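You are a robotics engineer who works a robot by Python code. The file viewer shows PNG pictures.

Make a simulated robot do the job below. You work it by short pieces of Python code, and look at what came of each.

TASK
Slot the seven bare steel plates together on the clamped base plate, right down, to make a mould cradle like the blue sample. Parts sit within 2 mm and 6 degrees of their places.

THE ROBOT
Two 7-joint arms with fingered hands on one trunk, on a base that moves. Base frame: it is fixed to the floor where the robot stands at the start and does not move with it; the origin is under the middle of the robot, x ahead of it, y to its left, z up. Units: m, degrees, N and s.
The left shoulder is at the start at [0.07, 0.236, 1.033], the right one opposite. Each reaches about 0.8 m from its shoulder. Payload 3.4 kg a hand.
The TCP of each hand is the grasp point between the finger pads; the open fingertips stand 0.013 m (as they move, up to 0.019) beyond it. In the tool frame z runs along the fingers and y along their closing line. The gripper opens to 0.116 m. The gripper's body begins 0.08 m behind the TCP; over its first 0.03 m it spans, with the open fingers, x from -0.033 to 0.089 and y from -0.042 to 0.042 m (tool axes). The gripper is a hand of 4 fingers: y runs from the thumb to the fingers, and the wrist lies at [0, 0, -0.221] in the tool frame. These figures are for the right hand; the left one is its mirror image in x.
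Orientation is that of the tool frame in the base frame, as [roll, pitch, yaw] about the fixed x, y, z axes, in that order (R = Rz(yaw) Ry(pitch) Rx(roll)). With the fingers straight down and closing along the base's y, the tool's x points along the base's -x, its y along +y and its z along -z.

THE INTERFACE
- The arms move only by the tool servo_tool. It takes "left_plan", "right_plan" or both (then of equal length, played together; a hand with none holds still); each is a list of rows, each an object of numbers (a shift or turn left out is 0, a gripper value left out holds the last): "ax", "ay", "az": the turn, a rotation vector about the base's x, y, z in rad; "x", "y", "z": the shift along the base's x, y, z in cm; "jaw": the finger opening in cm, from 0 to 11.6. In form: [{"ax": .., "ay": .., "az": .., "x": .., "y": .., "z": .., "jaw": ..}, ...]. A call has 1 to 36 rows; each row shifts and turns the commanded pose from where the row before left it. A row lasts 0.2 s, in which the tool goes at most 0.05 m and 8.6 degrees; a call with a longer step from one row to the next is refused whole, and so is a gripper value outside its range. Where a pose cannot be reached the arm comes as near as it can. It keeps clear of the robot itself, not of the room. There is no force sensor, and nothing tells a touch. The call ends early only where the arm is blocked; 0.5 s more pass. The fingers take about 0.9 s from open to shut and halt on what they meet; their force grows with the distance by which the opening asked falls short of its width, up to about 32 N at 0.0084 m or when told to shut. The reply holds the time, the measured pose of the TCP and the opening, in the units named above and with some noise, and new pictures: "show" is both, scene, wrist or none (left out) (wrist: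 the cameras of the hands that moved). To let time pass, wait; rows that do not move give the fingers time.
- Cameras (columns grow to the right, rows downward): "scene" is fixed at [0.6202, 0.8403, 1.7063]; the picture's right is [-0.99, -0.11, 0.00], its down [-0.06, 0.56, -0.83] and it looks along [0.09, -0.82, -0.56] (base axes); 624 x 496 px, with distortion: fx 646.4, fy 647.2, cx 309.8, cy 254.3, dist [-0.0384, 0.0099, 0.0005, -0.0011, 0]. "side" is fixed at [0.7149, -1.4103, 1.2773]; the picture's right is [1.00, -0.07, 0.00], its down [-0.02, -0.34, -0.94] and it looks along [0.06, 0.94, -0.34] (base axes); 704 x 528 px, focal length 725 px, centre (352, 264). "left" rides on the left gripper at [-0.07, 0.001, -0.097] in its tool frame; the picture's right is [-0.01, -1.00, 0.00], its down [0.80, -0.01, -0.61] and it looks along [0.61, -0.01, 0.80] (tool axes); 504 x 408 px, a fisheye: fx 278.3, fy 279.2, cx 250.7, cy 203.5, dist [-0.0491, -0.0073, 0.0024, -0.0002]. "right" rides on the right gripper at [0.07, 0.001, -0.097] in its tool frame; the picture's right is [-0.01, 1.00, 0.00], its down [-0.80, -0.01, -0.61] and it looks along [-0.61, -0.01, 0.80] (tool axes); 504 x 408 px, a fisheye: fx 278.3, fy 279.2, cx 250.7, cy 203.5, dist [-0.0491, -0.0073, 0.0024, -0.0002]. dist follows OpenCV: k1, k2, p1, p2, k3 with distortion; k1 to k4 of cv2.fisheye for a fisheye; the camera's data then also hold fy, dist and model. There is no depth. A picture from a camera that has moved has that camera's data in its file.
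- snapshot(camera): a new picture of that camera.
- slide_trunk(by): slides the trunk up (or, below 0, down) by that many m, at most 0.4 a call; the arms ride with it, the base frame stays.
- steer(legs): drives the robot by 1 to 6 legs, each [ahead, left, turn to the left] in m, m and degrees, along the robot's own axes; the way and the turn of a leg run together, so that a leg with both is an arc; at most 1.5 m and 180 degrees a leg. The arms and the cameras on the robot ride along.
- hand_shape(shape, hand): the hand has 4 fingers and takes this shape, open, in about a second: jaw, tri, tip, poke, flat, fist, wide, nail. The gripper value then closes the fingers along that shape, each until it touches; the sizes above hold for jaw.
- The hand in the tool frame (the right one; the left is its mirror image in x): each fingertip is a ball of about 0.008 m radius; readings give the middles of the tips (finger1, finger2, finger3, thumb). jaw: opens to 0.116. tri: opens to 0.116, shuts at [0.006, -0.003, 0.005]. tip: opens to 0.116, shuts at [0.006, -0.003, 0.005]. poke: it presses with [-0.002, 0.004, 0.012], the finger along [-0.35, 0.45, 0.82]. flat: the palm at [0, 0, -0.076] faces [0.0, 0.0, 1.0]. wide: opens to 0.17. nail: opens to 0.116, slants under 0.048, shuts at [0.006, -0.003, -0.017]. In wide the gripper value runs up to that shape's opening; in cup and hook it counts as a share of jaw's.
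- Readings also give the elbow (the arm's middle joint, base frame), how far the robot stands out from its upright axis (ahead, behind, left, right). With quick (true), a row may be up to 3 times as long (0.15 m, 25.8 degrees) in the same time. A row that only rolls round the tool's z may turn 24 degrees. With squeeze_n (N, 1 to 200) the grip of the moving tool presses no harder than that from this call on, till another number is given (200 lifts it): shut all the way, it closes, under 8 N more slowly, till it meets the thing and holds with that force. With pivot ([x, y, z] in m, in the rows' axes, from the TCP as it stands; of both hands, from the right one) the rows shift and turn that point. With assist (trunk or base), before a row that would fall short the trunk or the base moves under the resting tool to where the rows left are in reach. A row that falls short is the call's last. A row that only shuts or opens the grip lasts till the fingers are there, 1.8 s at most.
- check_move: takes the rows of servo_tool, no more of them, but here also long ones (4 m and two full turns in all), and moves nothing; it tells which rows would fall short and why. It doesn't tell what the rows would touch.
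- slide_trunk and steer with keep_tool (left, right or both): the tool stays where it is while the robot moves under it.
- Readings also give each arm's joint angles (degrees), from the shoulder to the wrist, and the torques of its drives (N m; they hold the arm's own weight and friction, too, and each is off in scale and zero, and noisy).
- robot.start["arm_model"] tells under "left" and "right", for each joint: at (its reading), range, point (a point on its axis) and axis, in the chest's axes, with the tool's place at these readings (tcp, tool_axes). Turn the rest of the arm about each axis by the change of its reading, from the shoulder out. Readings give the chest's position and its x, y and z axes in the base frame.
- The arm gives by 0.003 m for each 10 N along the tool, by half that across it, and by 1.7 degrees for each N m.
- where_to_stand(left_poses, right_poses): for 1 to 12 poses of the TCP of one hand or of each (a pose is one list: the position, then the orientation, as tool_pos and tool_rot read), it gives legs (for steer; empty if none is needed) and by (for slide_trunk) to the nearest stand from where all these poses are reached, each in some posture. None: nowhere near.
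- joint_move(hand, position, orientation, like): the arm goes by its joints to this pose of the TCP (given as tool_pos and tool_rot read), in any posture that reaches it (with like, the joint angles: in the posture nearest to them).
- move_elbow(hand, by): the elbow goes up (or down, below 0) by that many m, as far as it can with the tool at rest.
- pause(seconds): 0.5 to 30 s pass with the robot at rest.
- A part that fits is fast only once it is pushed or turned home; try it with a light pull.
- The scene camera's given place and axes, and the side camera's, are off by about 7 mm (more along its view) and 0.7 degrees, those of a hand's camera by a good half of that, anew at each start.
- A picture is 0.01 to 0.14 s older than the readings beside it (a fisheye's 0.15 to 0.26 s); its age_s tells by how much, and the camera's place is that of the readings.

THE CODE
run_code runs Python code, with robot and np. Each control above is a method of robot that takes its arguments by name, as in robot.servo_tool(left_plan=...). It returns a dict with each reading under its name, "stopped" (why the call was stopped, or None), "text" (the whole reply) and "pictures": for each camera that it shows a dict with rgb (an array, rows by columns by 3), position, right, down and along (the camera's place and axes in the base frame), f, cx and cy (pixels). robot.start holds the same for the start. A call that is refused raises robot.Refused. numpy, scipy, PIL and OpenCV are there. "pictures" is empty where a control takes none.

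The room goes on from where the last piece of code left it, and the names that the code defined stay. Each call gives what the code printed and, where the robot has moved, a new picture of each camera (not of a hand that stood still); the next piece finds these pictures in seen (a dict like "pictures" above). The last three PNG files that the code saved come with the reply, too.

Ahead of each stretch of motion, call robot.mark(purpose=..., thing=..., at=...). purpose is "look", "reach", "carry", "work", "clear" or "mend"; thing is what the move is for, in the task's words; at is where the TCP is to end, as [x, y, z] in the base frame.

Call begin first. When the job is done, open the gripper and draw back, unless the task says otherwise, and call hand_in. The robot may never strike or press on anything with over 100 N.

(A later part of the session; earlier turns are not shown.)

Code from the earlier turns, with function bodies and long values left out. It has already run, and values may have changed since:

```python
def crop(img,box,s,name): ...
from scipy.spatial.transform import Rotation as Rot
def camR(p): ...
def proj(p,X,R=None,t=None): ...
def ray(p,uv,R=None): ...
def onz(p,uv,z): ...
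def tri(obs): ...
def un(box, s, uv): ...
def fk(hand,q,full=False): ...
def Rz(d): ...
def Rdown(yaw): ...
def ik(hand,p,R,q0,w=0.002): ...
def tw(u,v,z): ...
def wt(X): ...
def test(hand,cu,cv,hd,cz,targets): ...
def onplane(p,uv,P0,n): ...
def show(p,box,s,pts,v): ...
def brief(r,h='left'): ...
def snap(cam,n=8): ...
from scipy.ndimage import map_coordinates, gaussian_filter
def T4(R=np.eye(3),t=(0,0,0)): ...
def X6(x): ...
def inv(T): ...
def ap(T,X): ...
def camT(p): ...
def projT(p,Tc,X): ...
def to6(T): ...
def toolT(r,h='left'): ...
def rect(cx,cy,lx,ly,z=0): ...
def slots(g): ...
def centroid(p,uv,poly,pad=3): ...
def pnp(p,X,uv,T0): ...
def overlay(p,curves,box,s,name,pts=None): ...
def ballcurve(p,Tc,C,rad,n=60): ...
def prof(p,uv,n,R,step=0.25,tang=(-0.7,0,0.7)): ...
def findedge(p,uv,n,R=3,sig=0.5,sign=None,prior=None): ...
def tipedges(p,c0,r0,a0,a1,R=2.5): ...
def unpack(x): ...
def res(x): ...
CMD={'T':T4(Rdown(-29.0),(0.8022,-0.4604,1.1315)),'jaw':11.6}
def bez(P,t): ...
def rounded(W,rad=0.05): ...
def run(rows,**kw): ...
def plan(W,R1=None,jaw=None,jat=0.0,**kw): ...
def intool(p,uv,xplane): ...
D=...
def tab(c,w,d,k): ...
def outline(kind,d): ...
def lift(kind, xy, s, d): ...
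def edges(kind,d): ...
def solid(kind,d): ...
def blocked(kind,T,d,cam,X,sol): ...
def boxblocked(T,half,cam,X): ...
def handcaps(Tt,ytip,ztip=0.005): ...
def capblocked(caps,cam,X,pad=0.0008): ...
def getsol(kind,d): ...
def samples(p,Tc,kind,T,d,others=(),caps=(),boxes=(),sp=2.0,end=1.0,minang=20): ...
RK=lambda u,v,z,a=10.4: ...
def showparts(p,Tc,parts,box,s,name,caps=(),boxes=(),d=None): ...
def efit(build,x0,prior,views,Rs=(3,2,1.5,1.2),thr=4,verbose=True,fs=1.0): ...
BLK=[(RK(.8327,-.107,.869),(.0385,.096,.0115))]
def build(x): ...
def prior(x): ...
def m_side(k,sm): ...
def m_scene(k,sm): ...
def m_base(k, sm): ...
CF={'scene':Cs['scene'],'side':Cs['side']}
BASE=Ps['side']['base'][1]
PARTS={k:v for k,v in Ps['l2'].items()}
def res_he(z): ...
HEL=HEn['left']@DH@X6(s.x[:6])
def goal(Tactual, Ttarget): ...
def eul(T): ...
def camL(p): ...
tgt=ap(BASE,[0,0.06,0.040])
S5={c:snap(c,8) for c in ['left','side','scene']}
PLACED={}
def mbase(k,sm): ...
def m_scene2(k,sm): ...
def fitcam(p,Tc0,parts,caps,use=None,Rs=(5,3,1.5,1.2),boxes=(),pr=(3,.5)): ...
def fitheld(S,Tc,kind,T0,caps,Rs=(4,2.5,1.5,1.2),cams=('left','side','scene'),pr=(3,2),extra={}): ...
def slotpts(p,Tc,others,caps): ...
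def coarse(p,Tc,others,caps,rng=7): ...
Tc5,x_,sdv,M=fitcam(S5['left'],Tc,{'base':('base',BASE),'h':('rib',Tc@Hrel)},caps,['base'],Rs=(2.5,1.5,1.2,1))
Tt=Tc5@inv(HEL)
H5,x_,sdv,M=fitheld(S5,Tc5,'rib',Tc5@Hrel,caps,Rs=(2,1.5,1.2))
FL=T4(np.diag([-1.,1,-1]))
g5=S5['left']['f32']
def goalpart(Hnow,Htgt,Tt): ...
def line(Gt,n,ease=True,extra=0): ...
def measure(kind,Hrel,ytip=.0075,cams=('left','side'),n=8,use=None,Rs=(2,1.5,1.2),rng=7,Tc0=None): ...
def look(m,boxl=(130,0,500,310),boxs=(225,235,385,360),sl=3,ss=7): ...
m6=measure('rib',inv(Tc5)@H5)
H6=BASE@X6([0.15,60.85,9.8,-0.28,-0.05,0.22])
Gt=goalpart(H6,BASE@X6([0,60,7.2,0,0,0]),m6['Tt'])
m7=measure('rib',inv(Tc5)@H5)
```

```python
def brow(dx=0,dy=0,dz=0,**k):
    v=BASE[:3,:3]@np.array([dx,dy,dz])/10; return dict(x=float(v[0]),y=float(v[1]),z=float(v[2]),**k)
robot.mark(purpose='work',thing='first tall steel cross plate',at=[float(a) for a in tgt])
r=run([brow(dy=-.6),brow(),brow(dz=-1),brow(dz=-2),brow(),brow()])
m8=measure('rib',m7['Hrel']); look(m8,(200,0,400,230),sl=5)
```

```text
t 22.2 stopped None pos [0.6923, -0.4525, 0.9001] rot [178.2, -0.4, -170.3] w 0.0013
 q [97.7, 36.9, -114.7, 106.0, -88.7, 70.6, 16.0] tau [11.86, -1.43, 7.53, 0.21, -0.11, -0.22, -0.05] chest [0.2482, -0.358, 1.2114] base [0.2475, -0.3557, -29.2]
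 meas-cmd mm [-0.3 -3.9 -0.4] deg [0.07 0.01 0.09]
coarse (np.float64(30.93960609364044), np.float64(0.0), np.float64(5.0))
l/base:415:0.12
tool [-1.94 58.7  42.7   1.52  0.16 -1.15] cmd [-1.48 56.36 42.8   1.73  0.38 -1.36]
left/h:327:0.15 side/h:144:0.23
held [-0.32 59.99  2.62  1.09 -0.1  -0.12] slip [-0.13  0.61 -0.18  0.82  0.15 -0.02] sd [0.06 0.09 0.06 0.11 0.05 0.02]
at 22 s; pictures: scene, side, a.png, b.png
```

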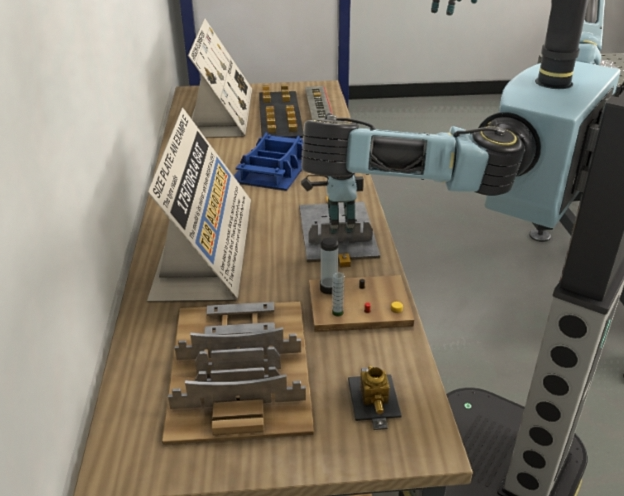

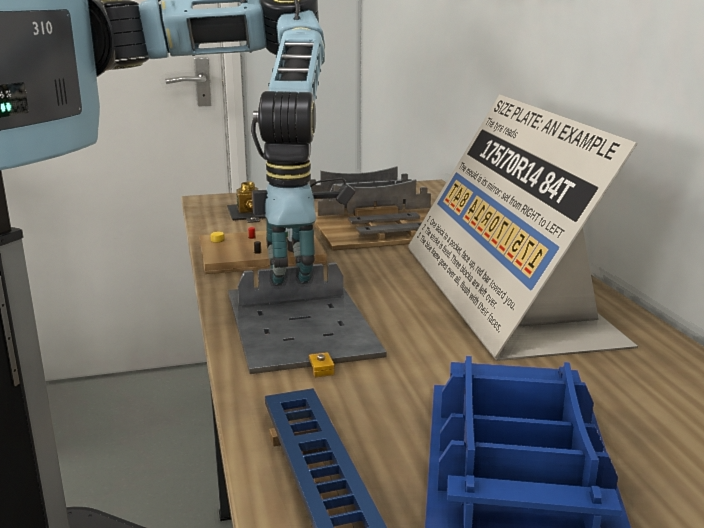

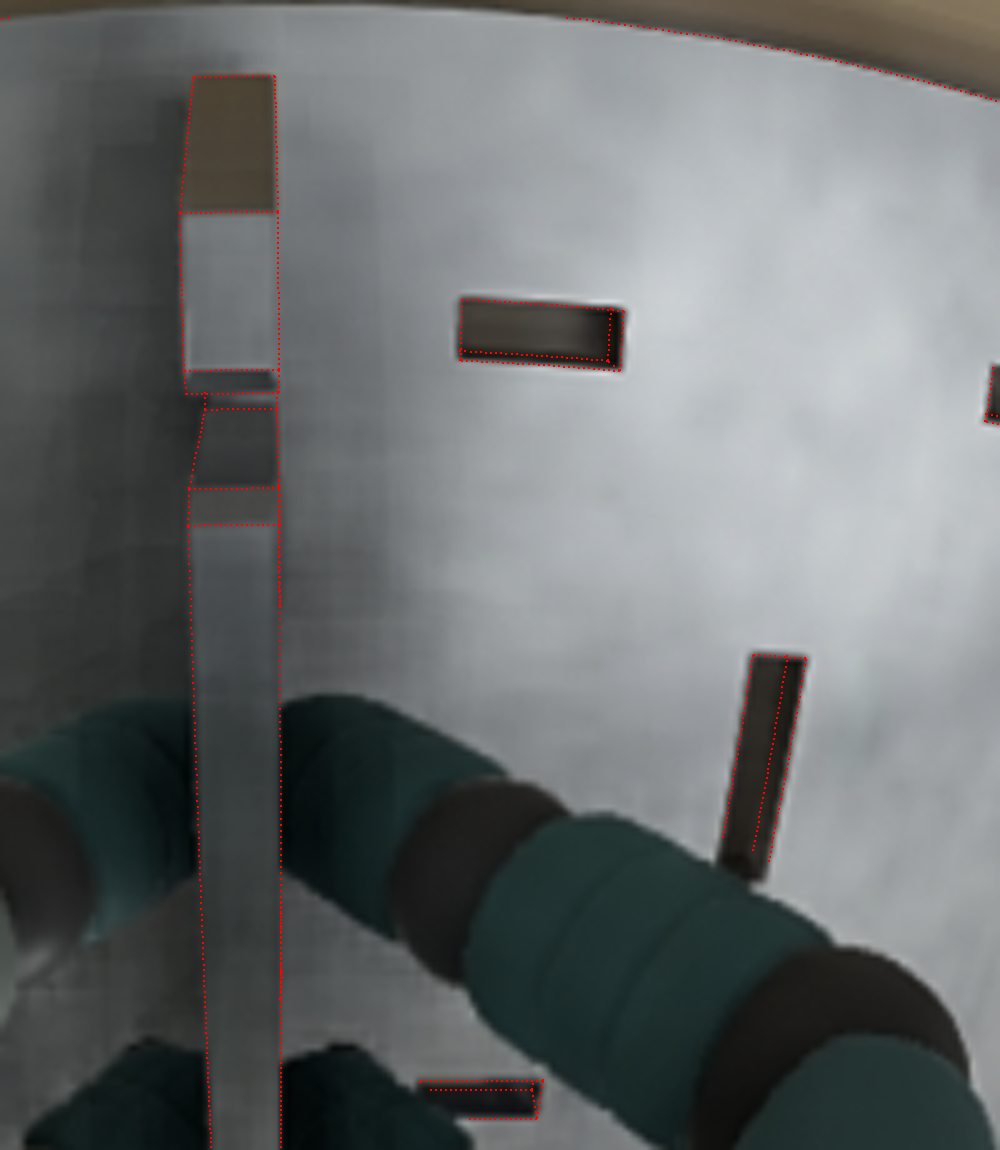

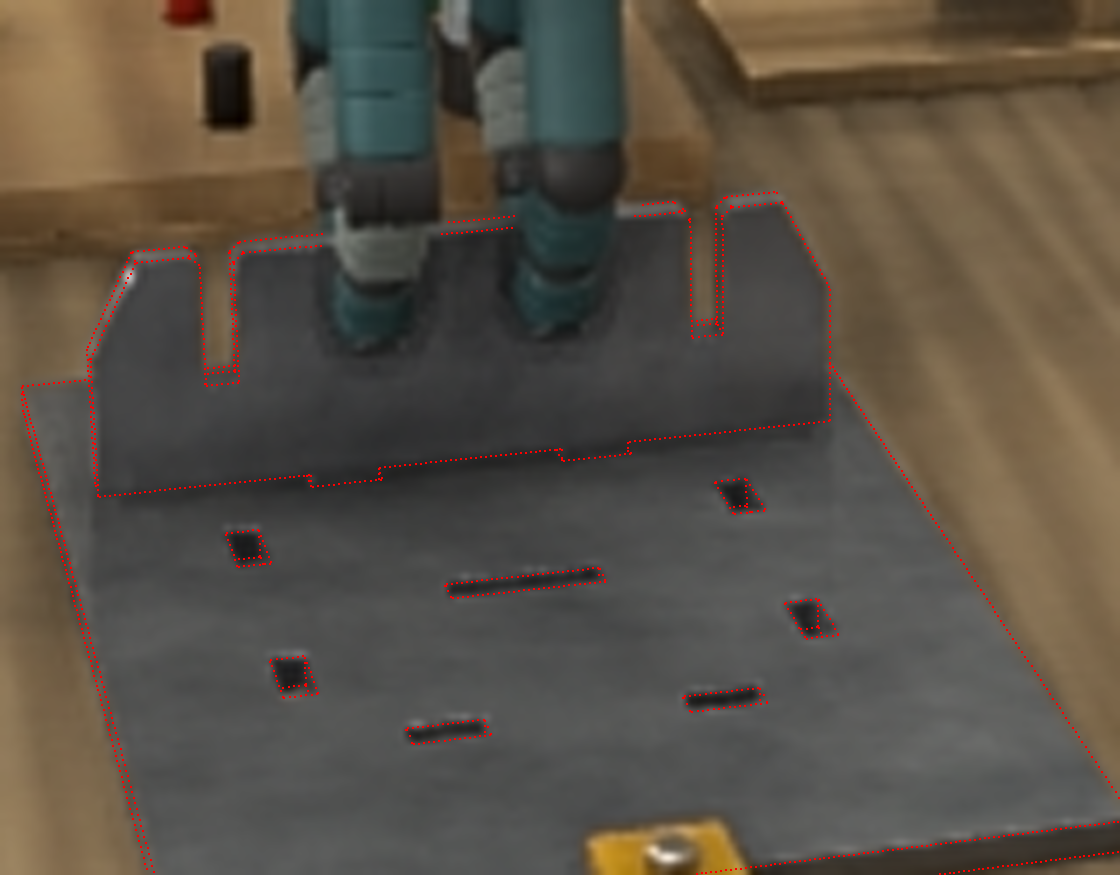

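```python
r=run([brow(dy=.6,dz=-2),brow(dz=-2),brow(dz=-2),brow(),brow()])
m9=measure('rib',m8['Hrel']); look(m9,(200,0,400,230),sl=5)
```

```text
t 23.3 stopped None pos [0.6934, -0.4513, 0.898] rot [178.3, -0.4, -170.2] w 0.0013
 q [97.4, 37.0, -114.9, 105.9, -89.0, 70.2, 16.0] tau [9.68, -0.37, 5.47, 0.76, 0.05, -0.18, -0.02] chest [0.2491, -0.3593, 1.212] base [0.2475, -0.3557, -29.2]
 meas-cmd mm [ 0.9 -3.3  3.5] deg [-0.03 -0.    0.19]
coarse (np.float64(29.922314016825784), np.float64(1.5), np.float64(5.5))
l/base:437:0.17
tool [-1.79 59.34 39.75  1.4   0.25 -1.18] cmd [-1.48 56.96 36.8   1.73  0.38 -1.36]
left/h:306:0.19 side/h:120:0.24
held [-0.33 60.    0.17  0.3   0.28 -0.13] slip [-0.11 -0.54  0.51 -0.67  0.29  0.02] sd [0.05 0.07 0.06 0.08 0.05 0.02]
at 23 s; pictures: scene, side, a.png, b.png
```

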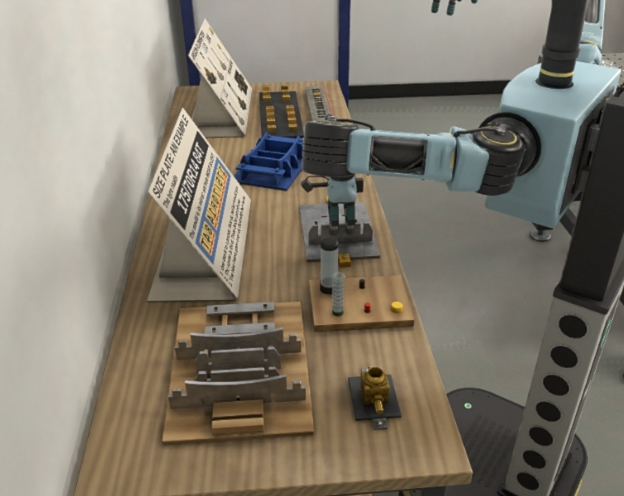

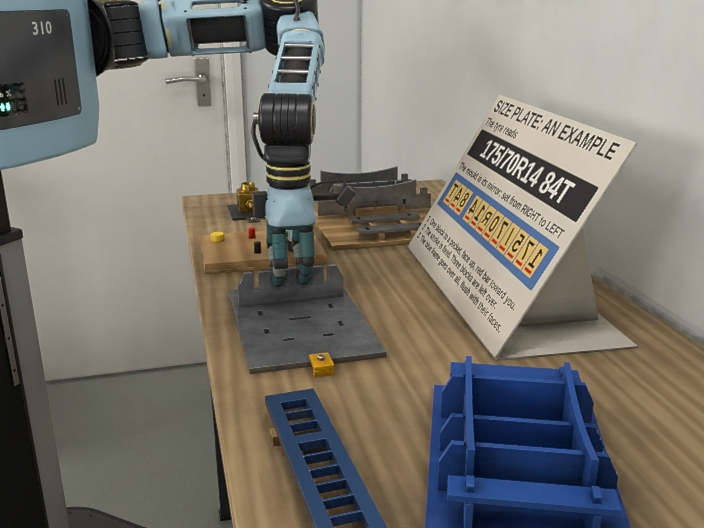

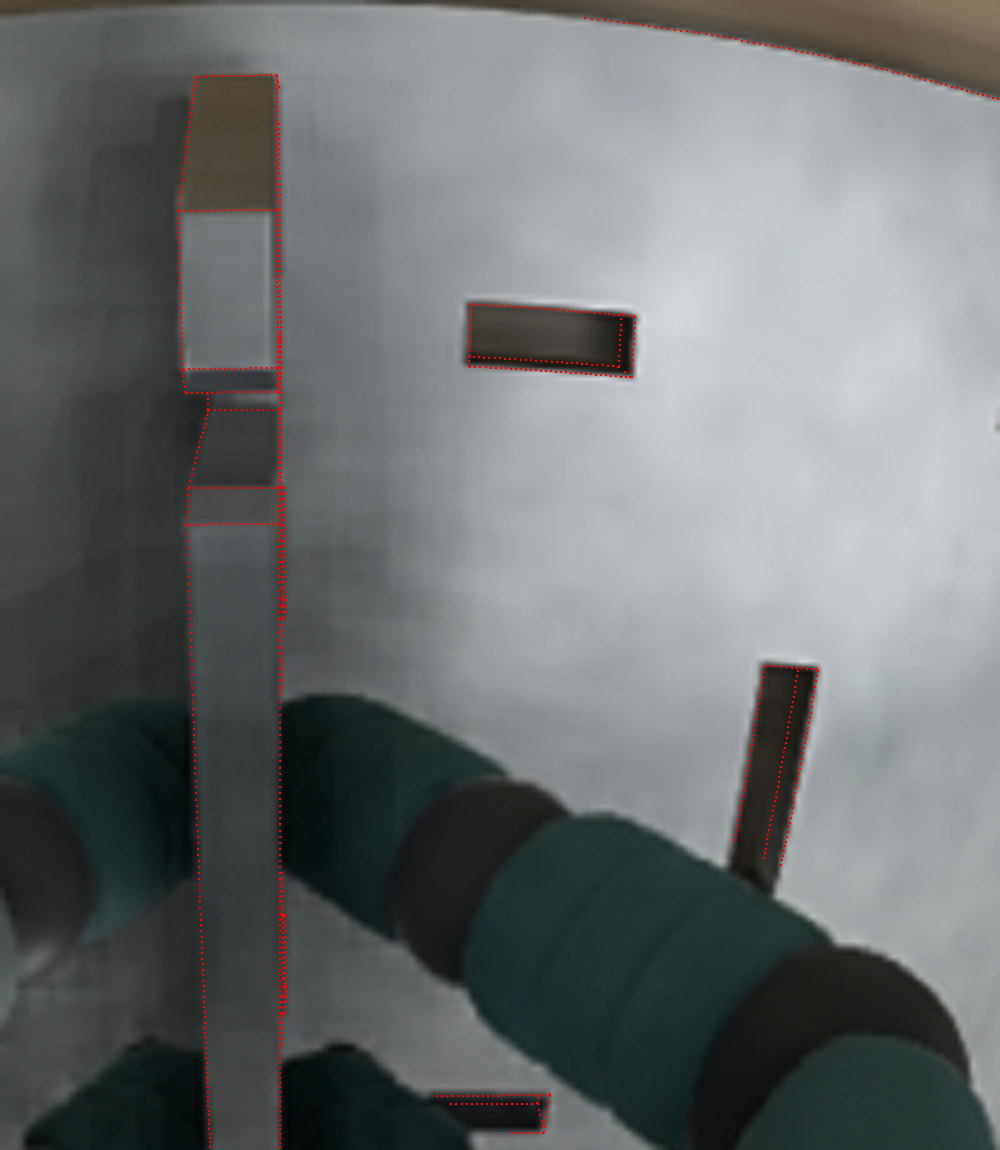

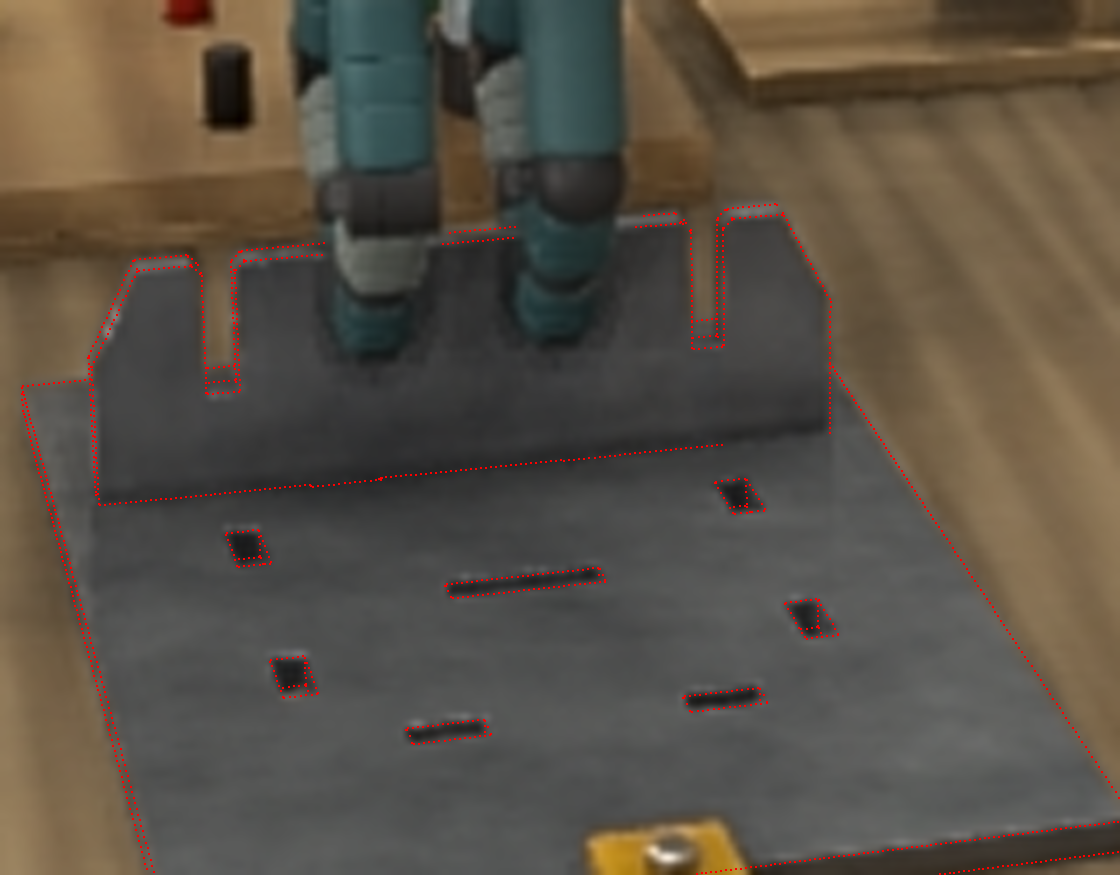

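```python
r=run([brow(dz=-3),brow(),brow(dz=4),brow(dz=4.5),brow(),brow(),brow()])
Hr=m9['Hrel']
m10=measure('rib',Hr); look(m10,(200,0,400,230),sl=5)
```

```text
t 24.8 stopped None pos [0.6925, -0.4513, 0.9012] rot [178.2, -0.4, -170.3] w 0.0014
 q [97.6, 37.2, -114.7, 106.2, -88.9, 70.6, 16.0] tau [12.77, -0.9, 7.13, 0.17, 0.06, -0.01, -0.01] chest [0.2495, -0.3596, 1.2122] base [0.2475, -0.3557, -29.2]
 meas-cmd mm [-0.  -3.3  1.2] deg [0.07 0.01 0.09]
coarse (np.float64(34.66573345379765), np.float64(0.5), np.float64(3.5))
l/base:437:0.14
tool [-1.89 59.55 41.75  1.43  0.16 -1.19] cmd [-1.48 56.96 42.3   1.73  0.38 -1.36]
left/h:486:0.32 side/h:133:0.26
held [-0.32 60.26  2.06  0.42  0.11 -0.27] slip [ 0.05  0.02 -0.11  0.09 -0.08 -0.13] sd [0.05 0.03 0.06 0.03 0.06 0.01]
at 25 s; pictures: scene, side, a.png, b.png
```

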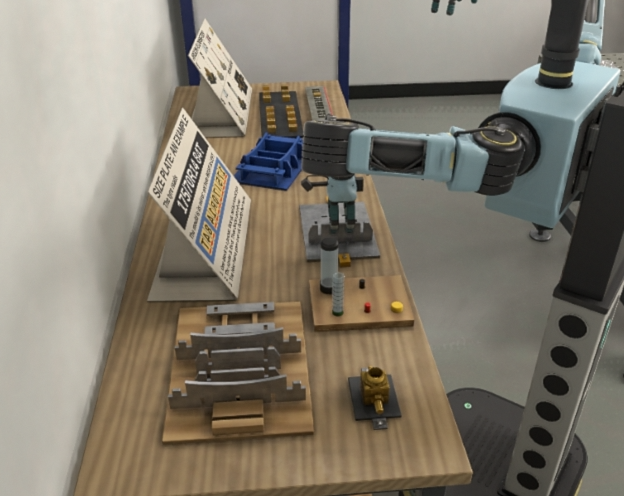

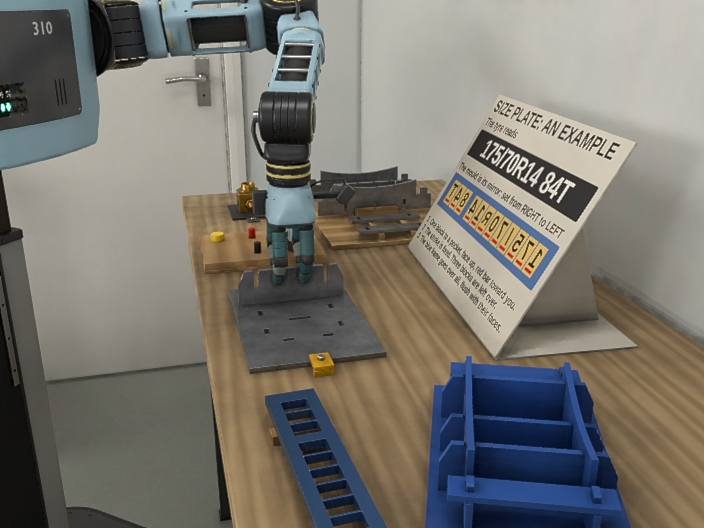

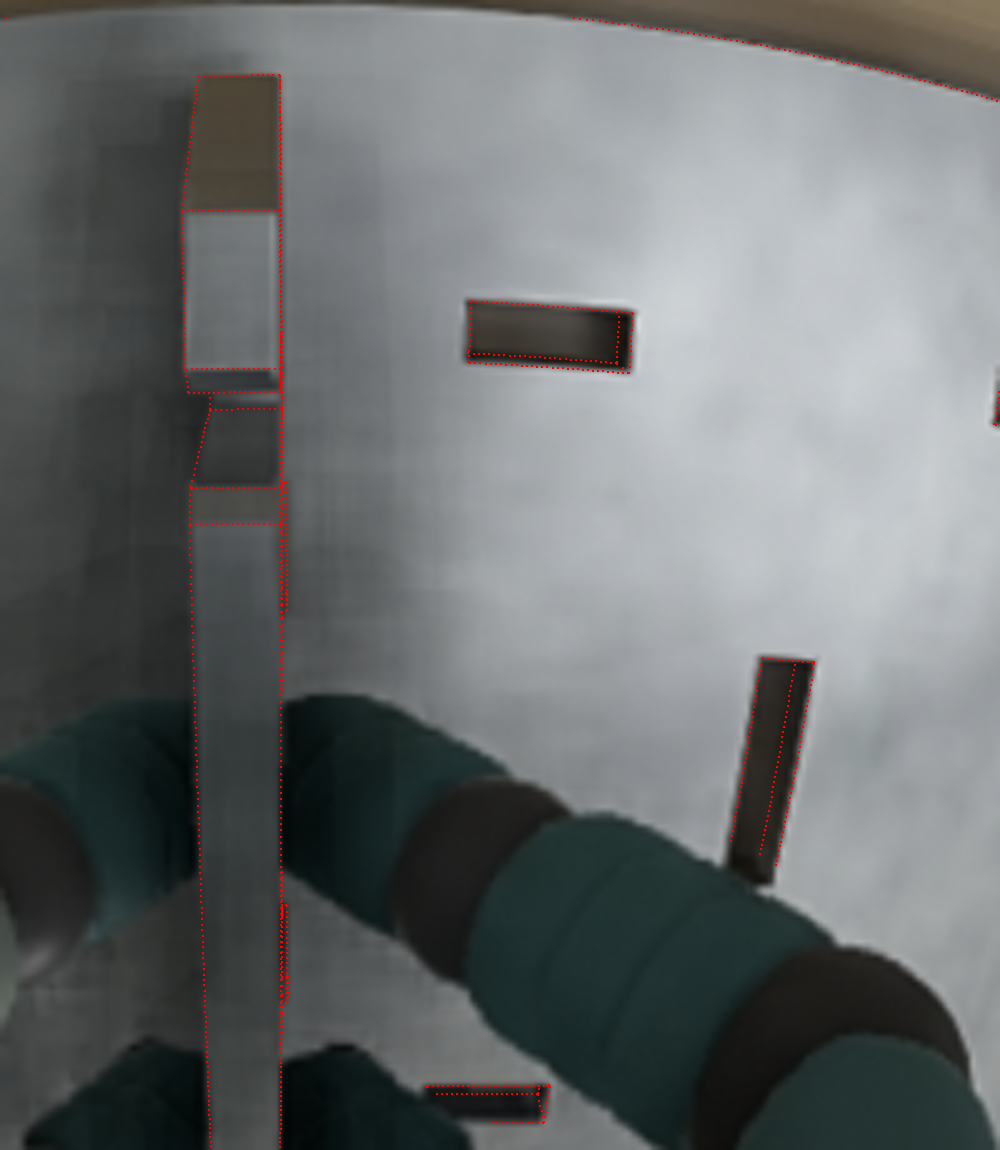

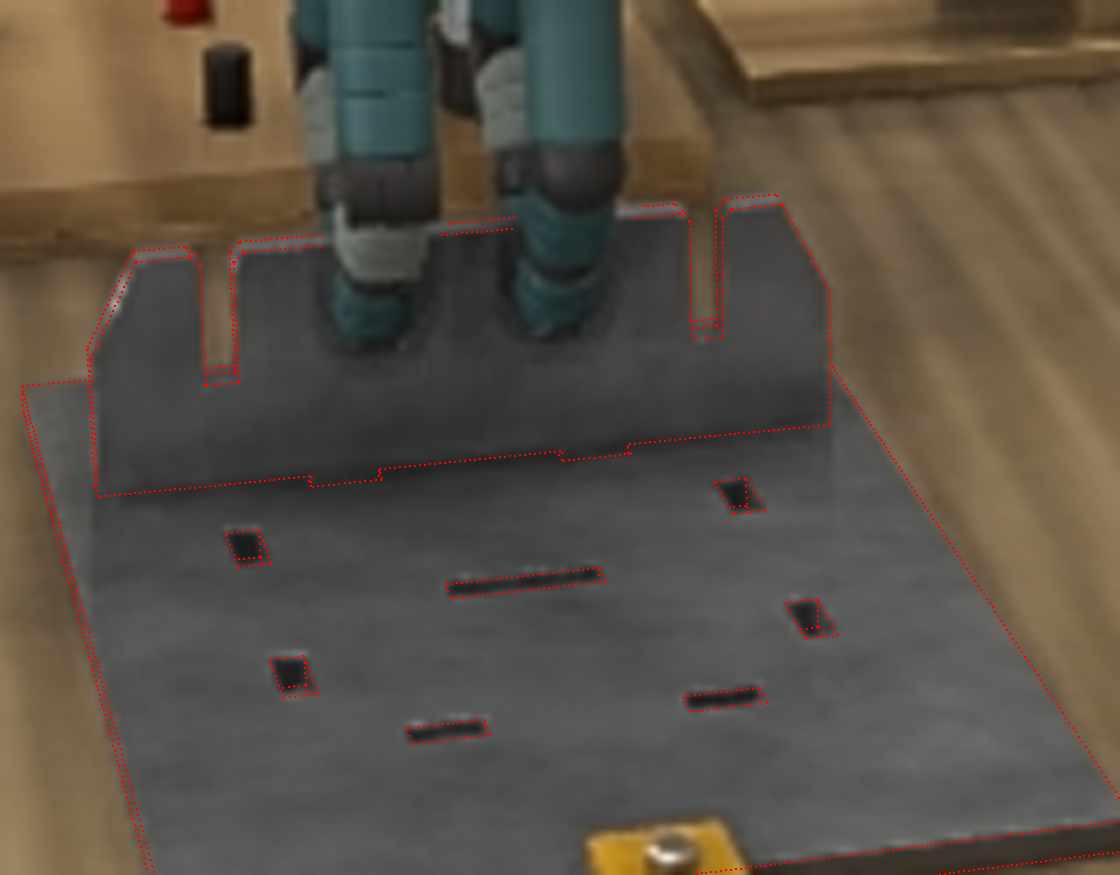

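```python
r=run([brow(dz=-2.5),brow(dz=-2),brow()])
robot.mark(purpose='clear',thing='first tall steel cross plate',at=[float(a) for a in tgt+[0,0,.05]])
r=run([{'jaw':1.8}])
m11=measure('rib',Hr,ytip=.017); look(m11,(200,0,400,230),sl=5)
```

```text
t 25.6 stopped None pos [0.6927, -0.4515, 0.8989] rot [178.3, -0.3, -170.3] w 0.0014
 q [97.3, 37.0, -114.7, 105.9, -89.1, 70.4, 16.0] tau [9.7, -0.38, 5.53, 1.2, -0.03, -0.26, -0.1] chest [0.2493, -0.3586, 1.2132] base [0.2475, -0.3557, -29.2]
 meas-cmd mm [ 0.2 -3.5  3.4] deg [-0.01 -0.1   0.09]
t 26.6 stopped None pos [0.6931, -0.4494, 0.8972] rot [178.3, -0.4, -170.3] w 0.0192
 q [97.1, 37.0, -114.9, 105.9, -89.3, 70.2, 16.0] tau [11.28, 0.27, 5.88, 0.46, -0.17, 0.0, -0.02] chest [0.2494, -0.3589, 1.2131] base [0.2475, -0.3557, -29.2]
 meas-cmd mm [ 0.6 -1.4  1.7] deg [-0.03 -0.    0.09]
coarse (np.float64(32.63603148445727), np.float64(2.0), np.float64(3.5))
l/base:420:0.15
tool [-2.15 58.85 37.65  1.54  0.15 -1.2 ] cmd [-1.48 56.96 37.8   1.73  0.38 -1.36]
left/h:263:0.25 side/h:89:0.39
held [ 0.39 59.89 -1.58  0.21 -0.98 -0.35] slip [ 1.01  0.29  0.34 -0.23 -1.16 -0.2 ] sd [0.06 0.07 0.1  0.08 0.06 0.02]
at 27 s; pictures: scene, left, side, a.png, b.png
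```

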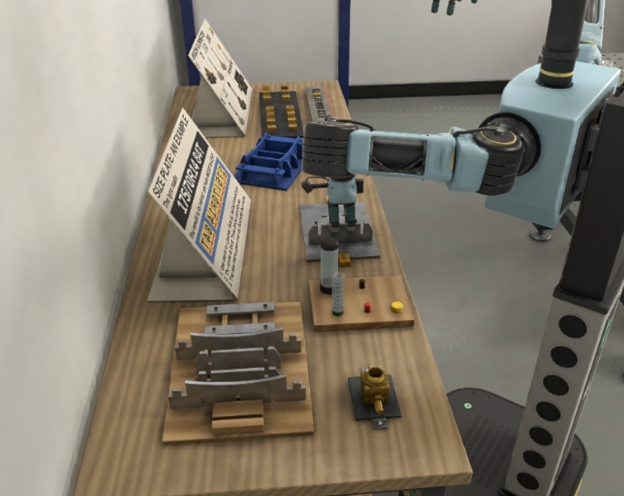

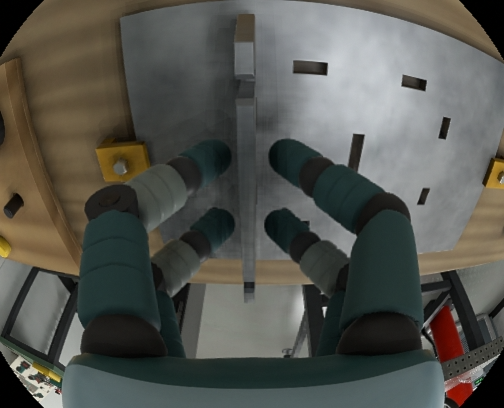

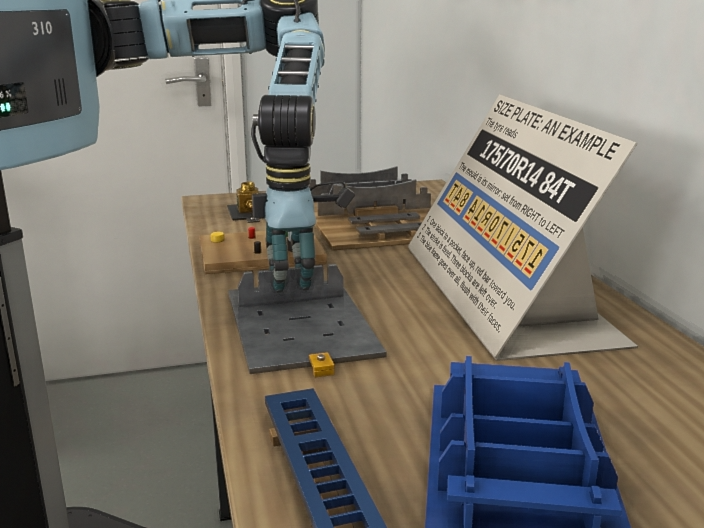

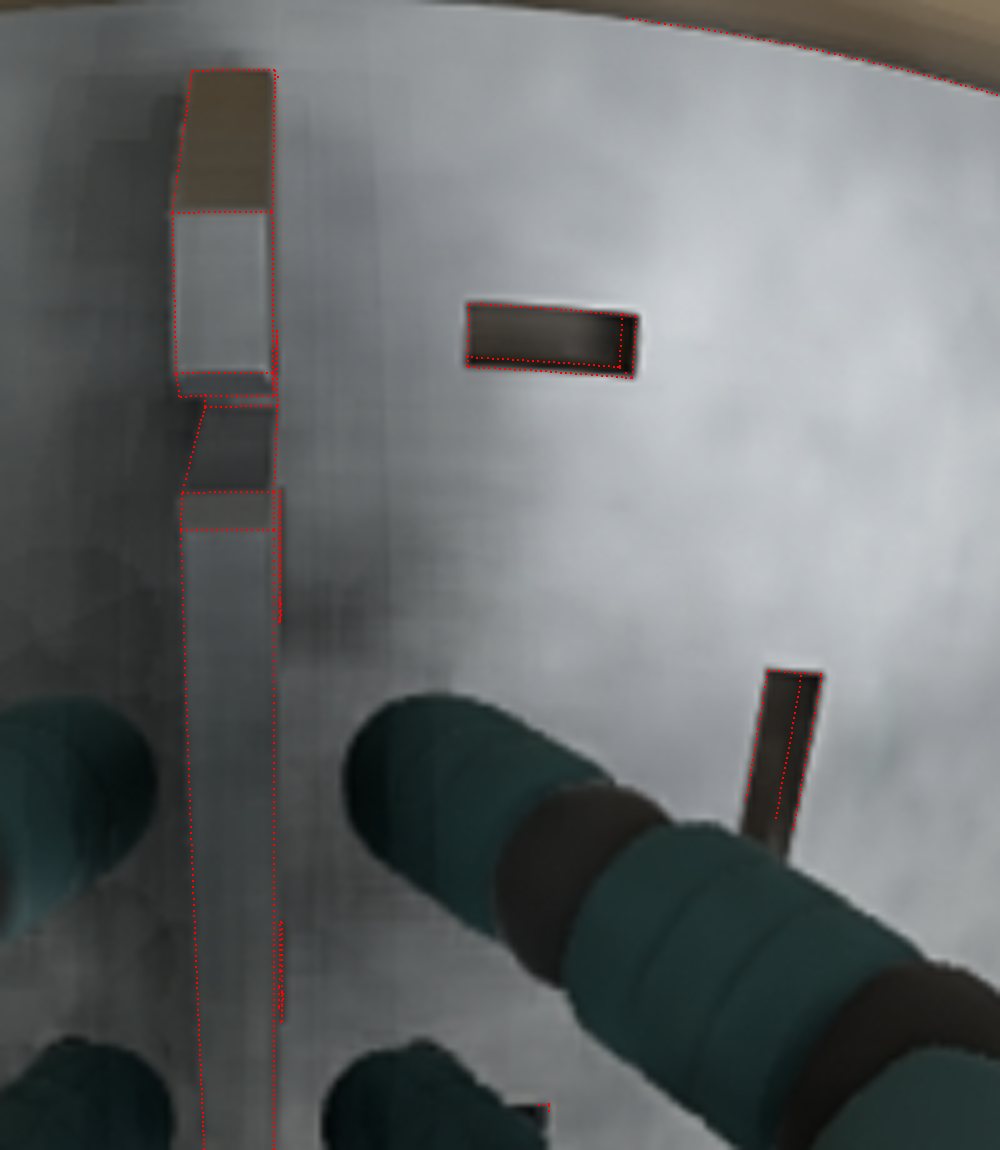

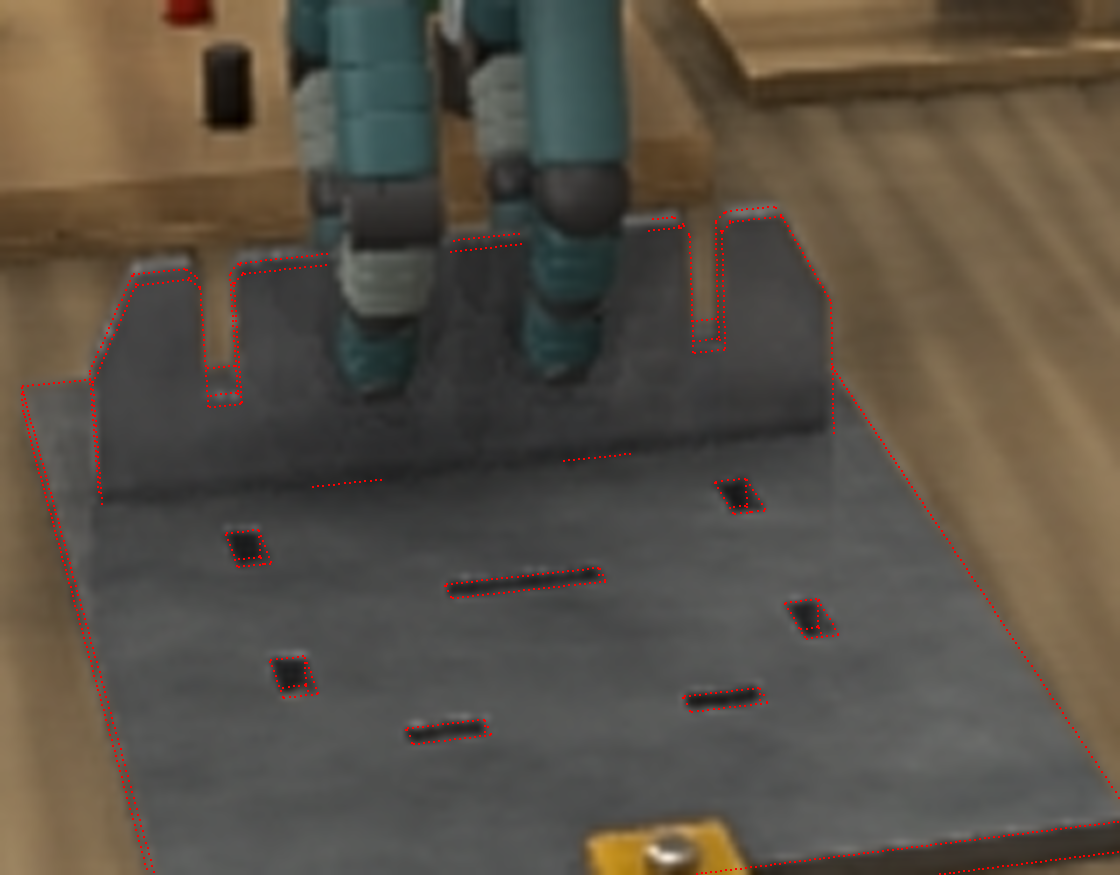

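```python
PLACED['C']=('rib',BASE@X6([0,60,0,0,0,0])); RACK={k:v for k,v in PARTS.items() if k!='C'}
HOLD=[{'z':0.0}]
def rackfit(name,ytip,n=6,Rs=(5,3,1.5,1.2),box=(130,0,400,310),sc=4):
    p=snap('left',n); Tc=camL(p); best=(-1,)
    caps=handcaps(Tc@inv(HEL),ytip); kind,T=RACK[name]
    g=gaussian_filter(p['f32'].mean(2),.9); gy,gx=np.gradient(g)
    sms=[samples(p,Tc,k_,T_,D,[w for j,w in RACK.items() if j!=nm],caps,BLK,sp=2.) for nm,(k_,T_) in RACK.items()]
    X=np.vstack([s_['X'] for s_ in sms]); N_=np.vstack([s_['n'] for s_ in sms]); wt_=np.where(np.abs(N_[:,1])>.6,4.,1.)
    for a in np.arange(-4,4.1,.5):
        for b in np.arange(-5,5.1,.5):
            dv=T[:3,:3]@[a/1000,b/1000,0]; uv=projT(p,Tc,X-dv)
            s_=(wt_*np.sqrt(np.abs(map_coordinates(gx,[uv[:,1],uv[:,0]],order=1)*N_[:,0]+map_coordinates(gy,[uv[:,1],uv[:,0]],order=1)*N_[:,1]))).mean()
            if s_>best[0]: best=(s_,a,b,dv)
    Tc[:3,3]+=best[3]; print('coarse',best[:3]); caps=handcaps(Tc@inv(HEL),ytip)
    Tc,x_,sdv,M=fitcam(p,Tc,RACK,caps,None,Rs=(2.5,1.5,1.2),boxes=BLK,pr=(2,.12)); print('cam',x_.round(2))
    Tt=Tc@inv(HEL); caps=handcaps(Tt,ytip)
    oth={k:v for k,v in RACK.items() if k!=name}
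    x_,sdv,M=efit(lambda x:(D,{'l':Tc},{'l':{**oth,name:(kind,T@X6(x))}}),np.zeros(6),lambda x:x/[1,1,.1,.5,.05,.5],{'l':dict(p=p,caps=caps,boxes=BLK,use=[name],sig=.25)},(2,1.2))
    H=T@X6(x_); print('part',x_.round(2),'tool in part frame',to6(inv(H)@Tt@FL).round(2),'cmd-actual',((CMD['T'][:3,3]-Tt[:3,3])*1000).round(1))
    showparts(p,Tc,{**oth,name:(kind,H)},box,sc,'a.png',caps,BLK)
    return dict(p=p,Tc=Tc,Tt=Tt,H=H)
pA=ap(RACK['A'][1],[0,0,.042]); off=np.array([.001,.0018,0]); p0=CMD['T'][:3,3].copy()
robot.mark(purpose='reach',thing='second tall steel cross plate',at=[float(a) for a in pA])
rows=plan([p0+[0,0,.10],(0.775,-0.25,1.04),pA+off+[0,0,.11],pA+off+[0,0,.035]],Rdown(10.85),jaw=1.4,jat=.5,v0=.007,v1=.006,acc=.011,rad=[.06,.1,.05],rot=(.2,.8))
r=run(rows+HOLD*2)
k1=rackfit('A',.015)
```

```text
t 31.2 stopped None pos [0.847, 0.0057, 0.9445] rot [179.8, 0.1, -169.1] w 0.013
 q [108.7, 98.3, -113.4, 84.6, -92.4, 84.8, -63.1] tau [4.18, -3.84, 6.33, 0.72, -0.15, 0.02, 0.0] chest [0.2503, -0.3566, 1.2101] base [0.2475, -0.3557, -29.2]
 meas-cmd mm [-0.2 -2.  -0.3] deg [ 0.22 -0.06  0.05]
coarse (np.float64(5.332306898853332), np.float64(1.0), np.float64(0.5))
l/K2:224:0.14 l/B:190:0.20 l/A:271:0.34 l/K1:231:0.27 l/T2:191:0.11 l/T1:265:0.12
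cam [-0.11 -0.2   0.83 -0.05  0.12 -0.16]
l/A:327:0.29
part [ 0.1   0.08 -0.09  0.22 -0.03  0.01] tool in part frame [ 1.16  2.12 76.5  -0.29 -0.01  0.29] cmd-actual [ 0.2 -0.2  0.6]
at 31 s; pictures: scene, left, side, a.png
```

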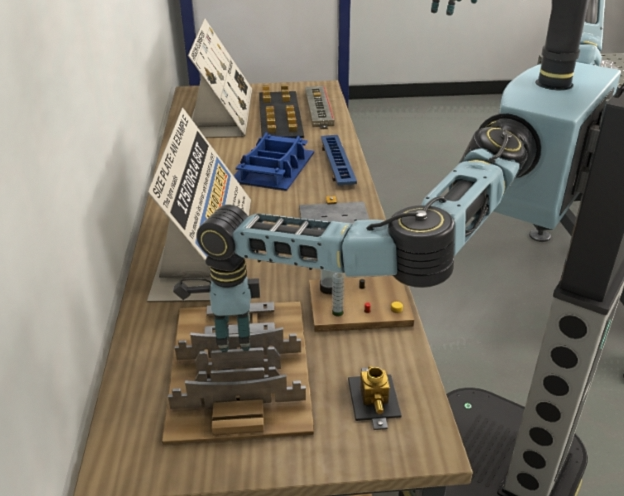

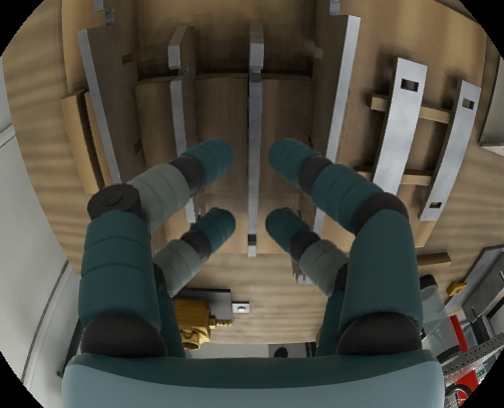

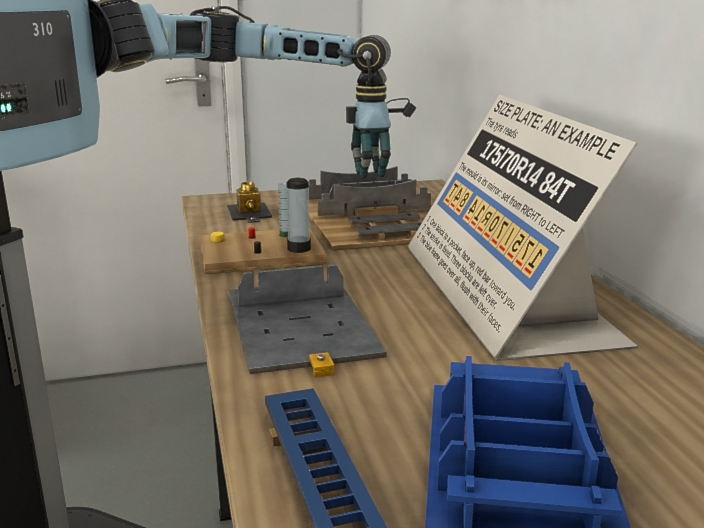

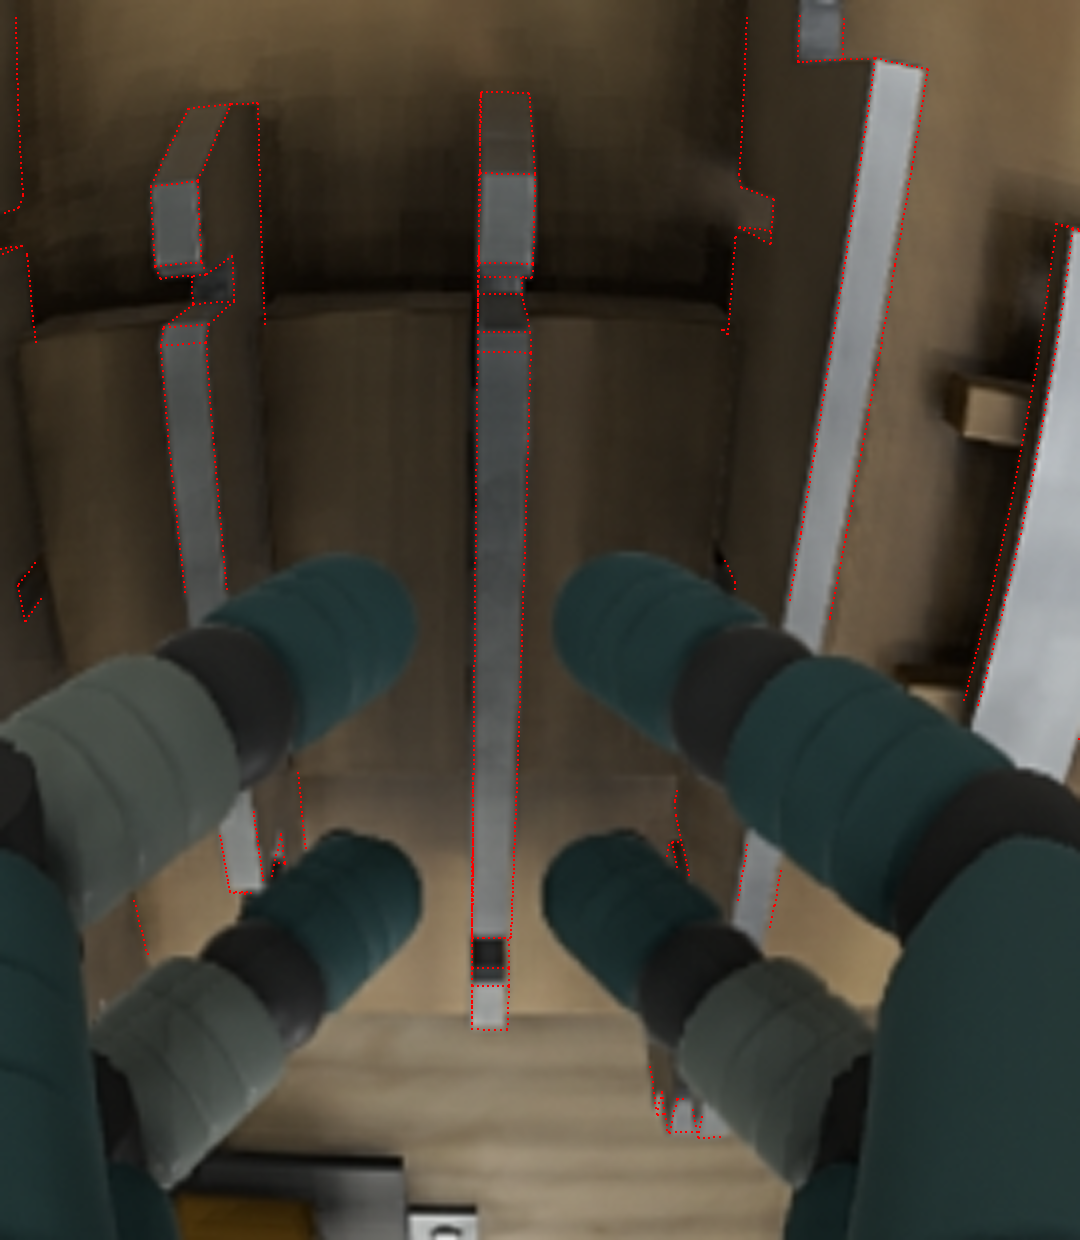

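```python
Gt=goal(k1['Tt'],k1['H']@X6([0,-.6,42.5,0,0,0])@FL); 
rows=plan([Gt[:3,3]+[0,0,.02],Gt[:3,3]],Gt[:3,:3],vmax=.015,v0=.005,v1=.003,acc=.005,rad=.008,rot=(0,.5))
r=run(rows+HOLD)
k2=rackfit('A',.015)
```

```text
t 32.4 stopped None pos [0.8476, 0.0014, 0.9112] rot [179.9, -0.1, -169.5] w 0.013
 q [105.2, 96.9, -116.7, 84.0, -90.7, 78.3, -62.9] tau [4.67, -3.48, 6.34, 0.37, -0.08, -0.09, -0.08] chest [0.2504, -0.3566, 1.2101] base [0.2475, -0.3557, -29.2]
 meas-cmd mm [ 1.  -3.6  0.4] deg [-0.2   0.05 -0.06]
coarse (np.float64(4.939636023341909), np.float64(-1.0), np.float64(1.0))
l/K2:264:0.16 l/B:202:0.20 l/A:303:0.37 l/K1:219:0.40 l/T2:219:0.13 l/T1:272:0.14
cam [-0.31  0.41 -0.64  0.02  0.07 -0.09]
l/A:301:0.19
part [ 0.09 -0.19 -0.27 -0.13 -0.05 -0.03] tool in part frame [-1.57 -2.61 45.1   0.07  0.15 -0.15] cmd-actual [ 1.3  2.  -1.8]
at 32 s; pictures: scene, left, side, a.png
```

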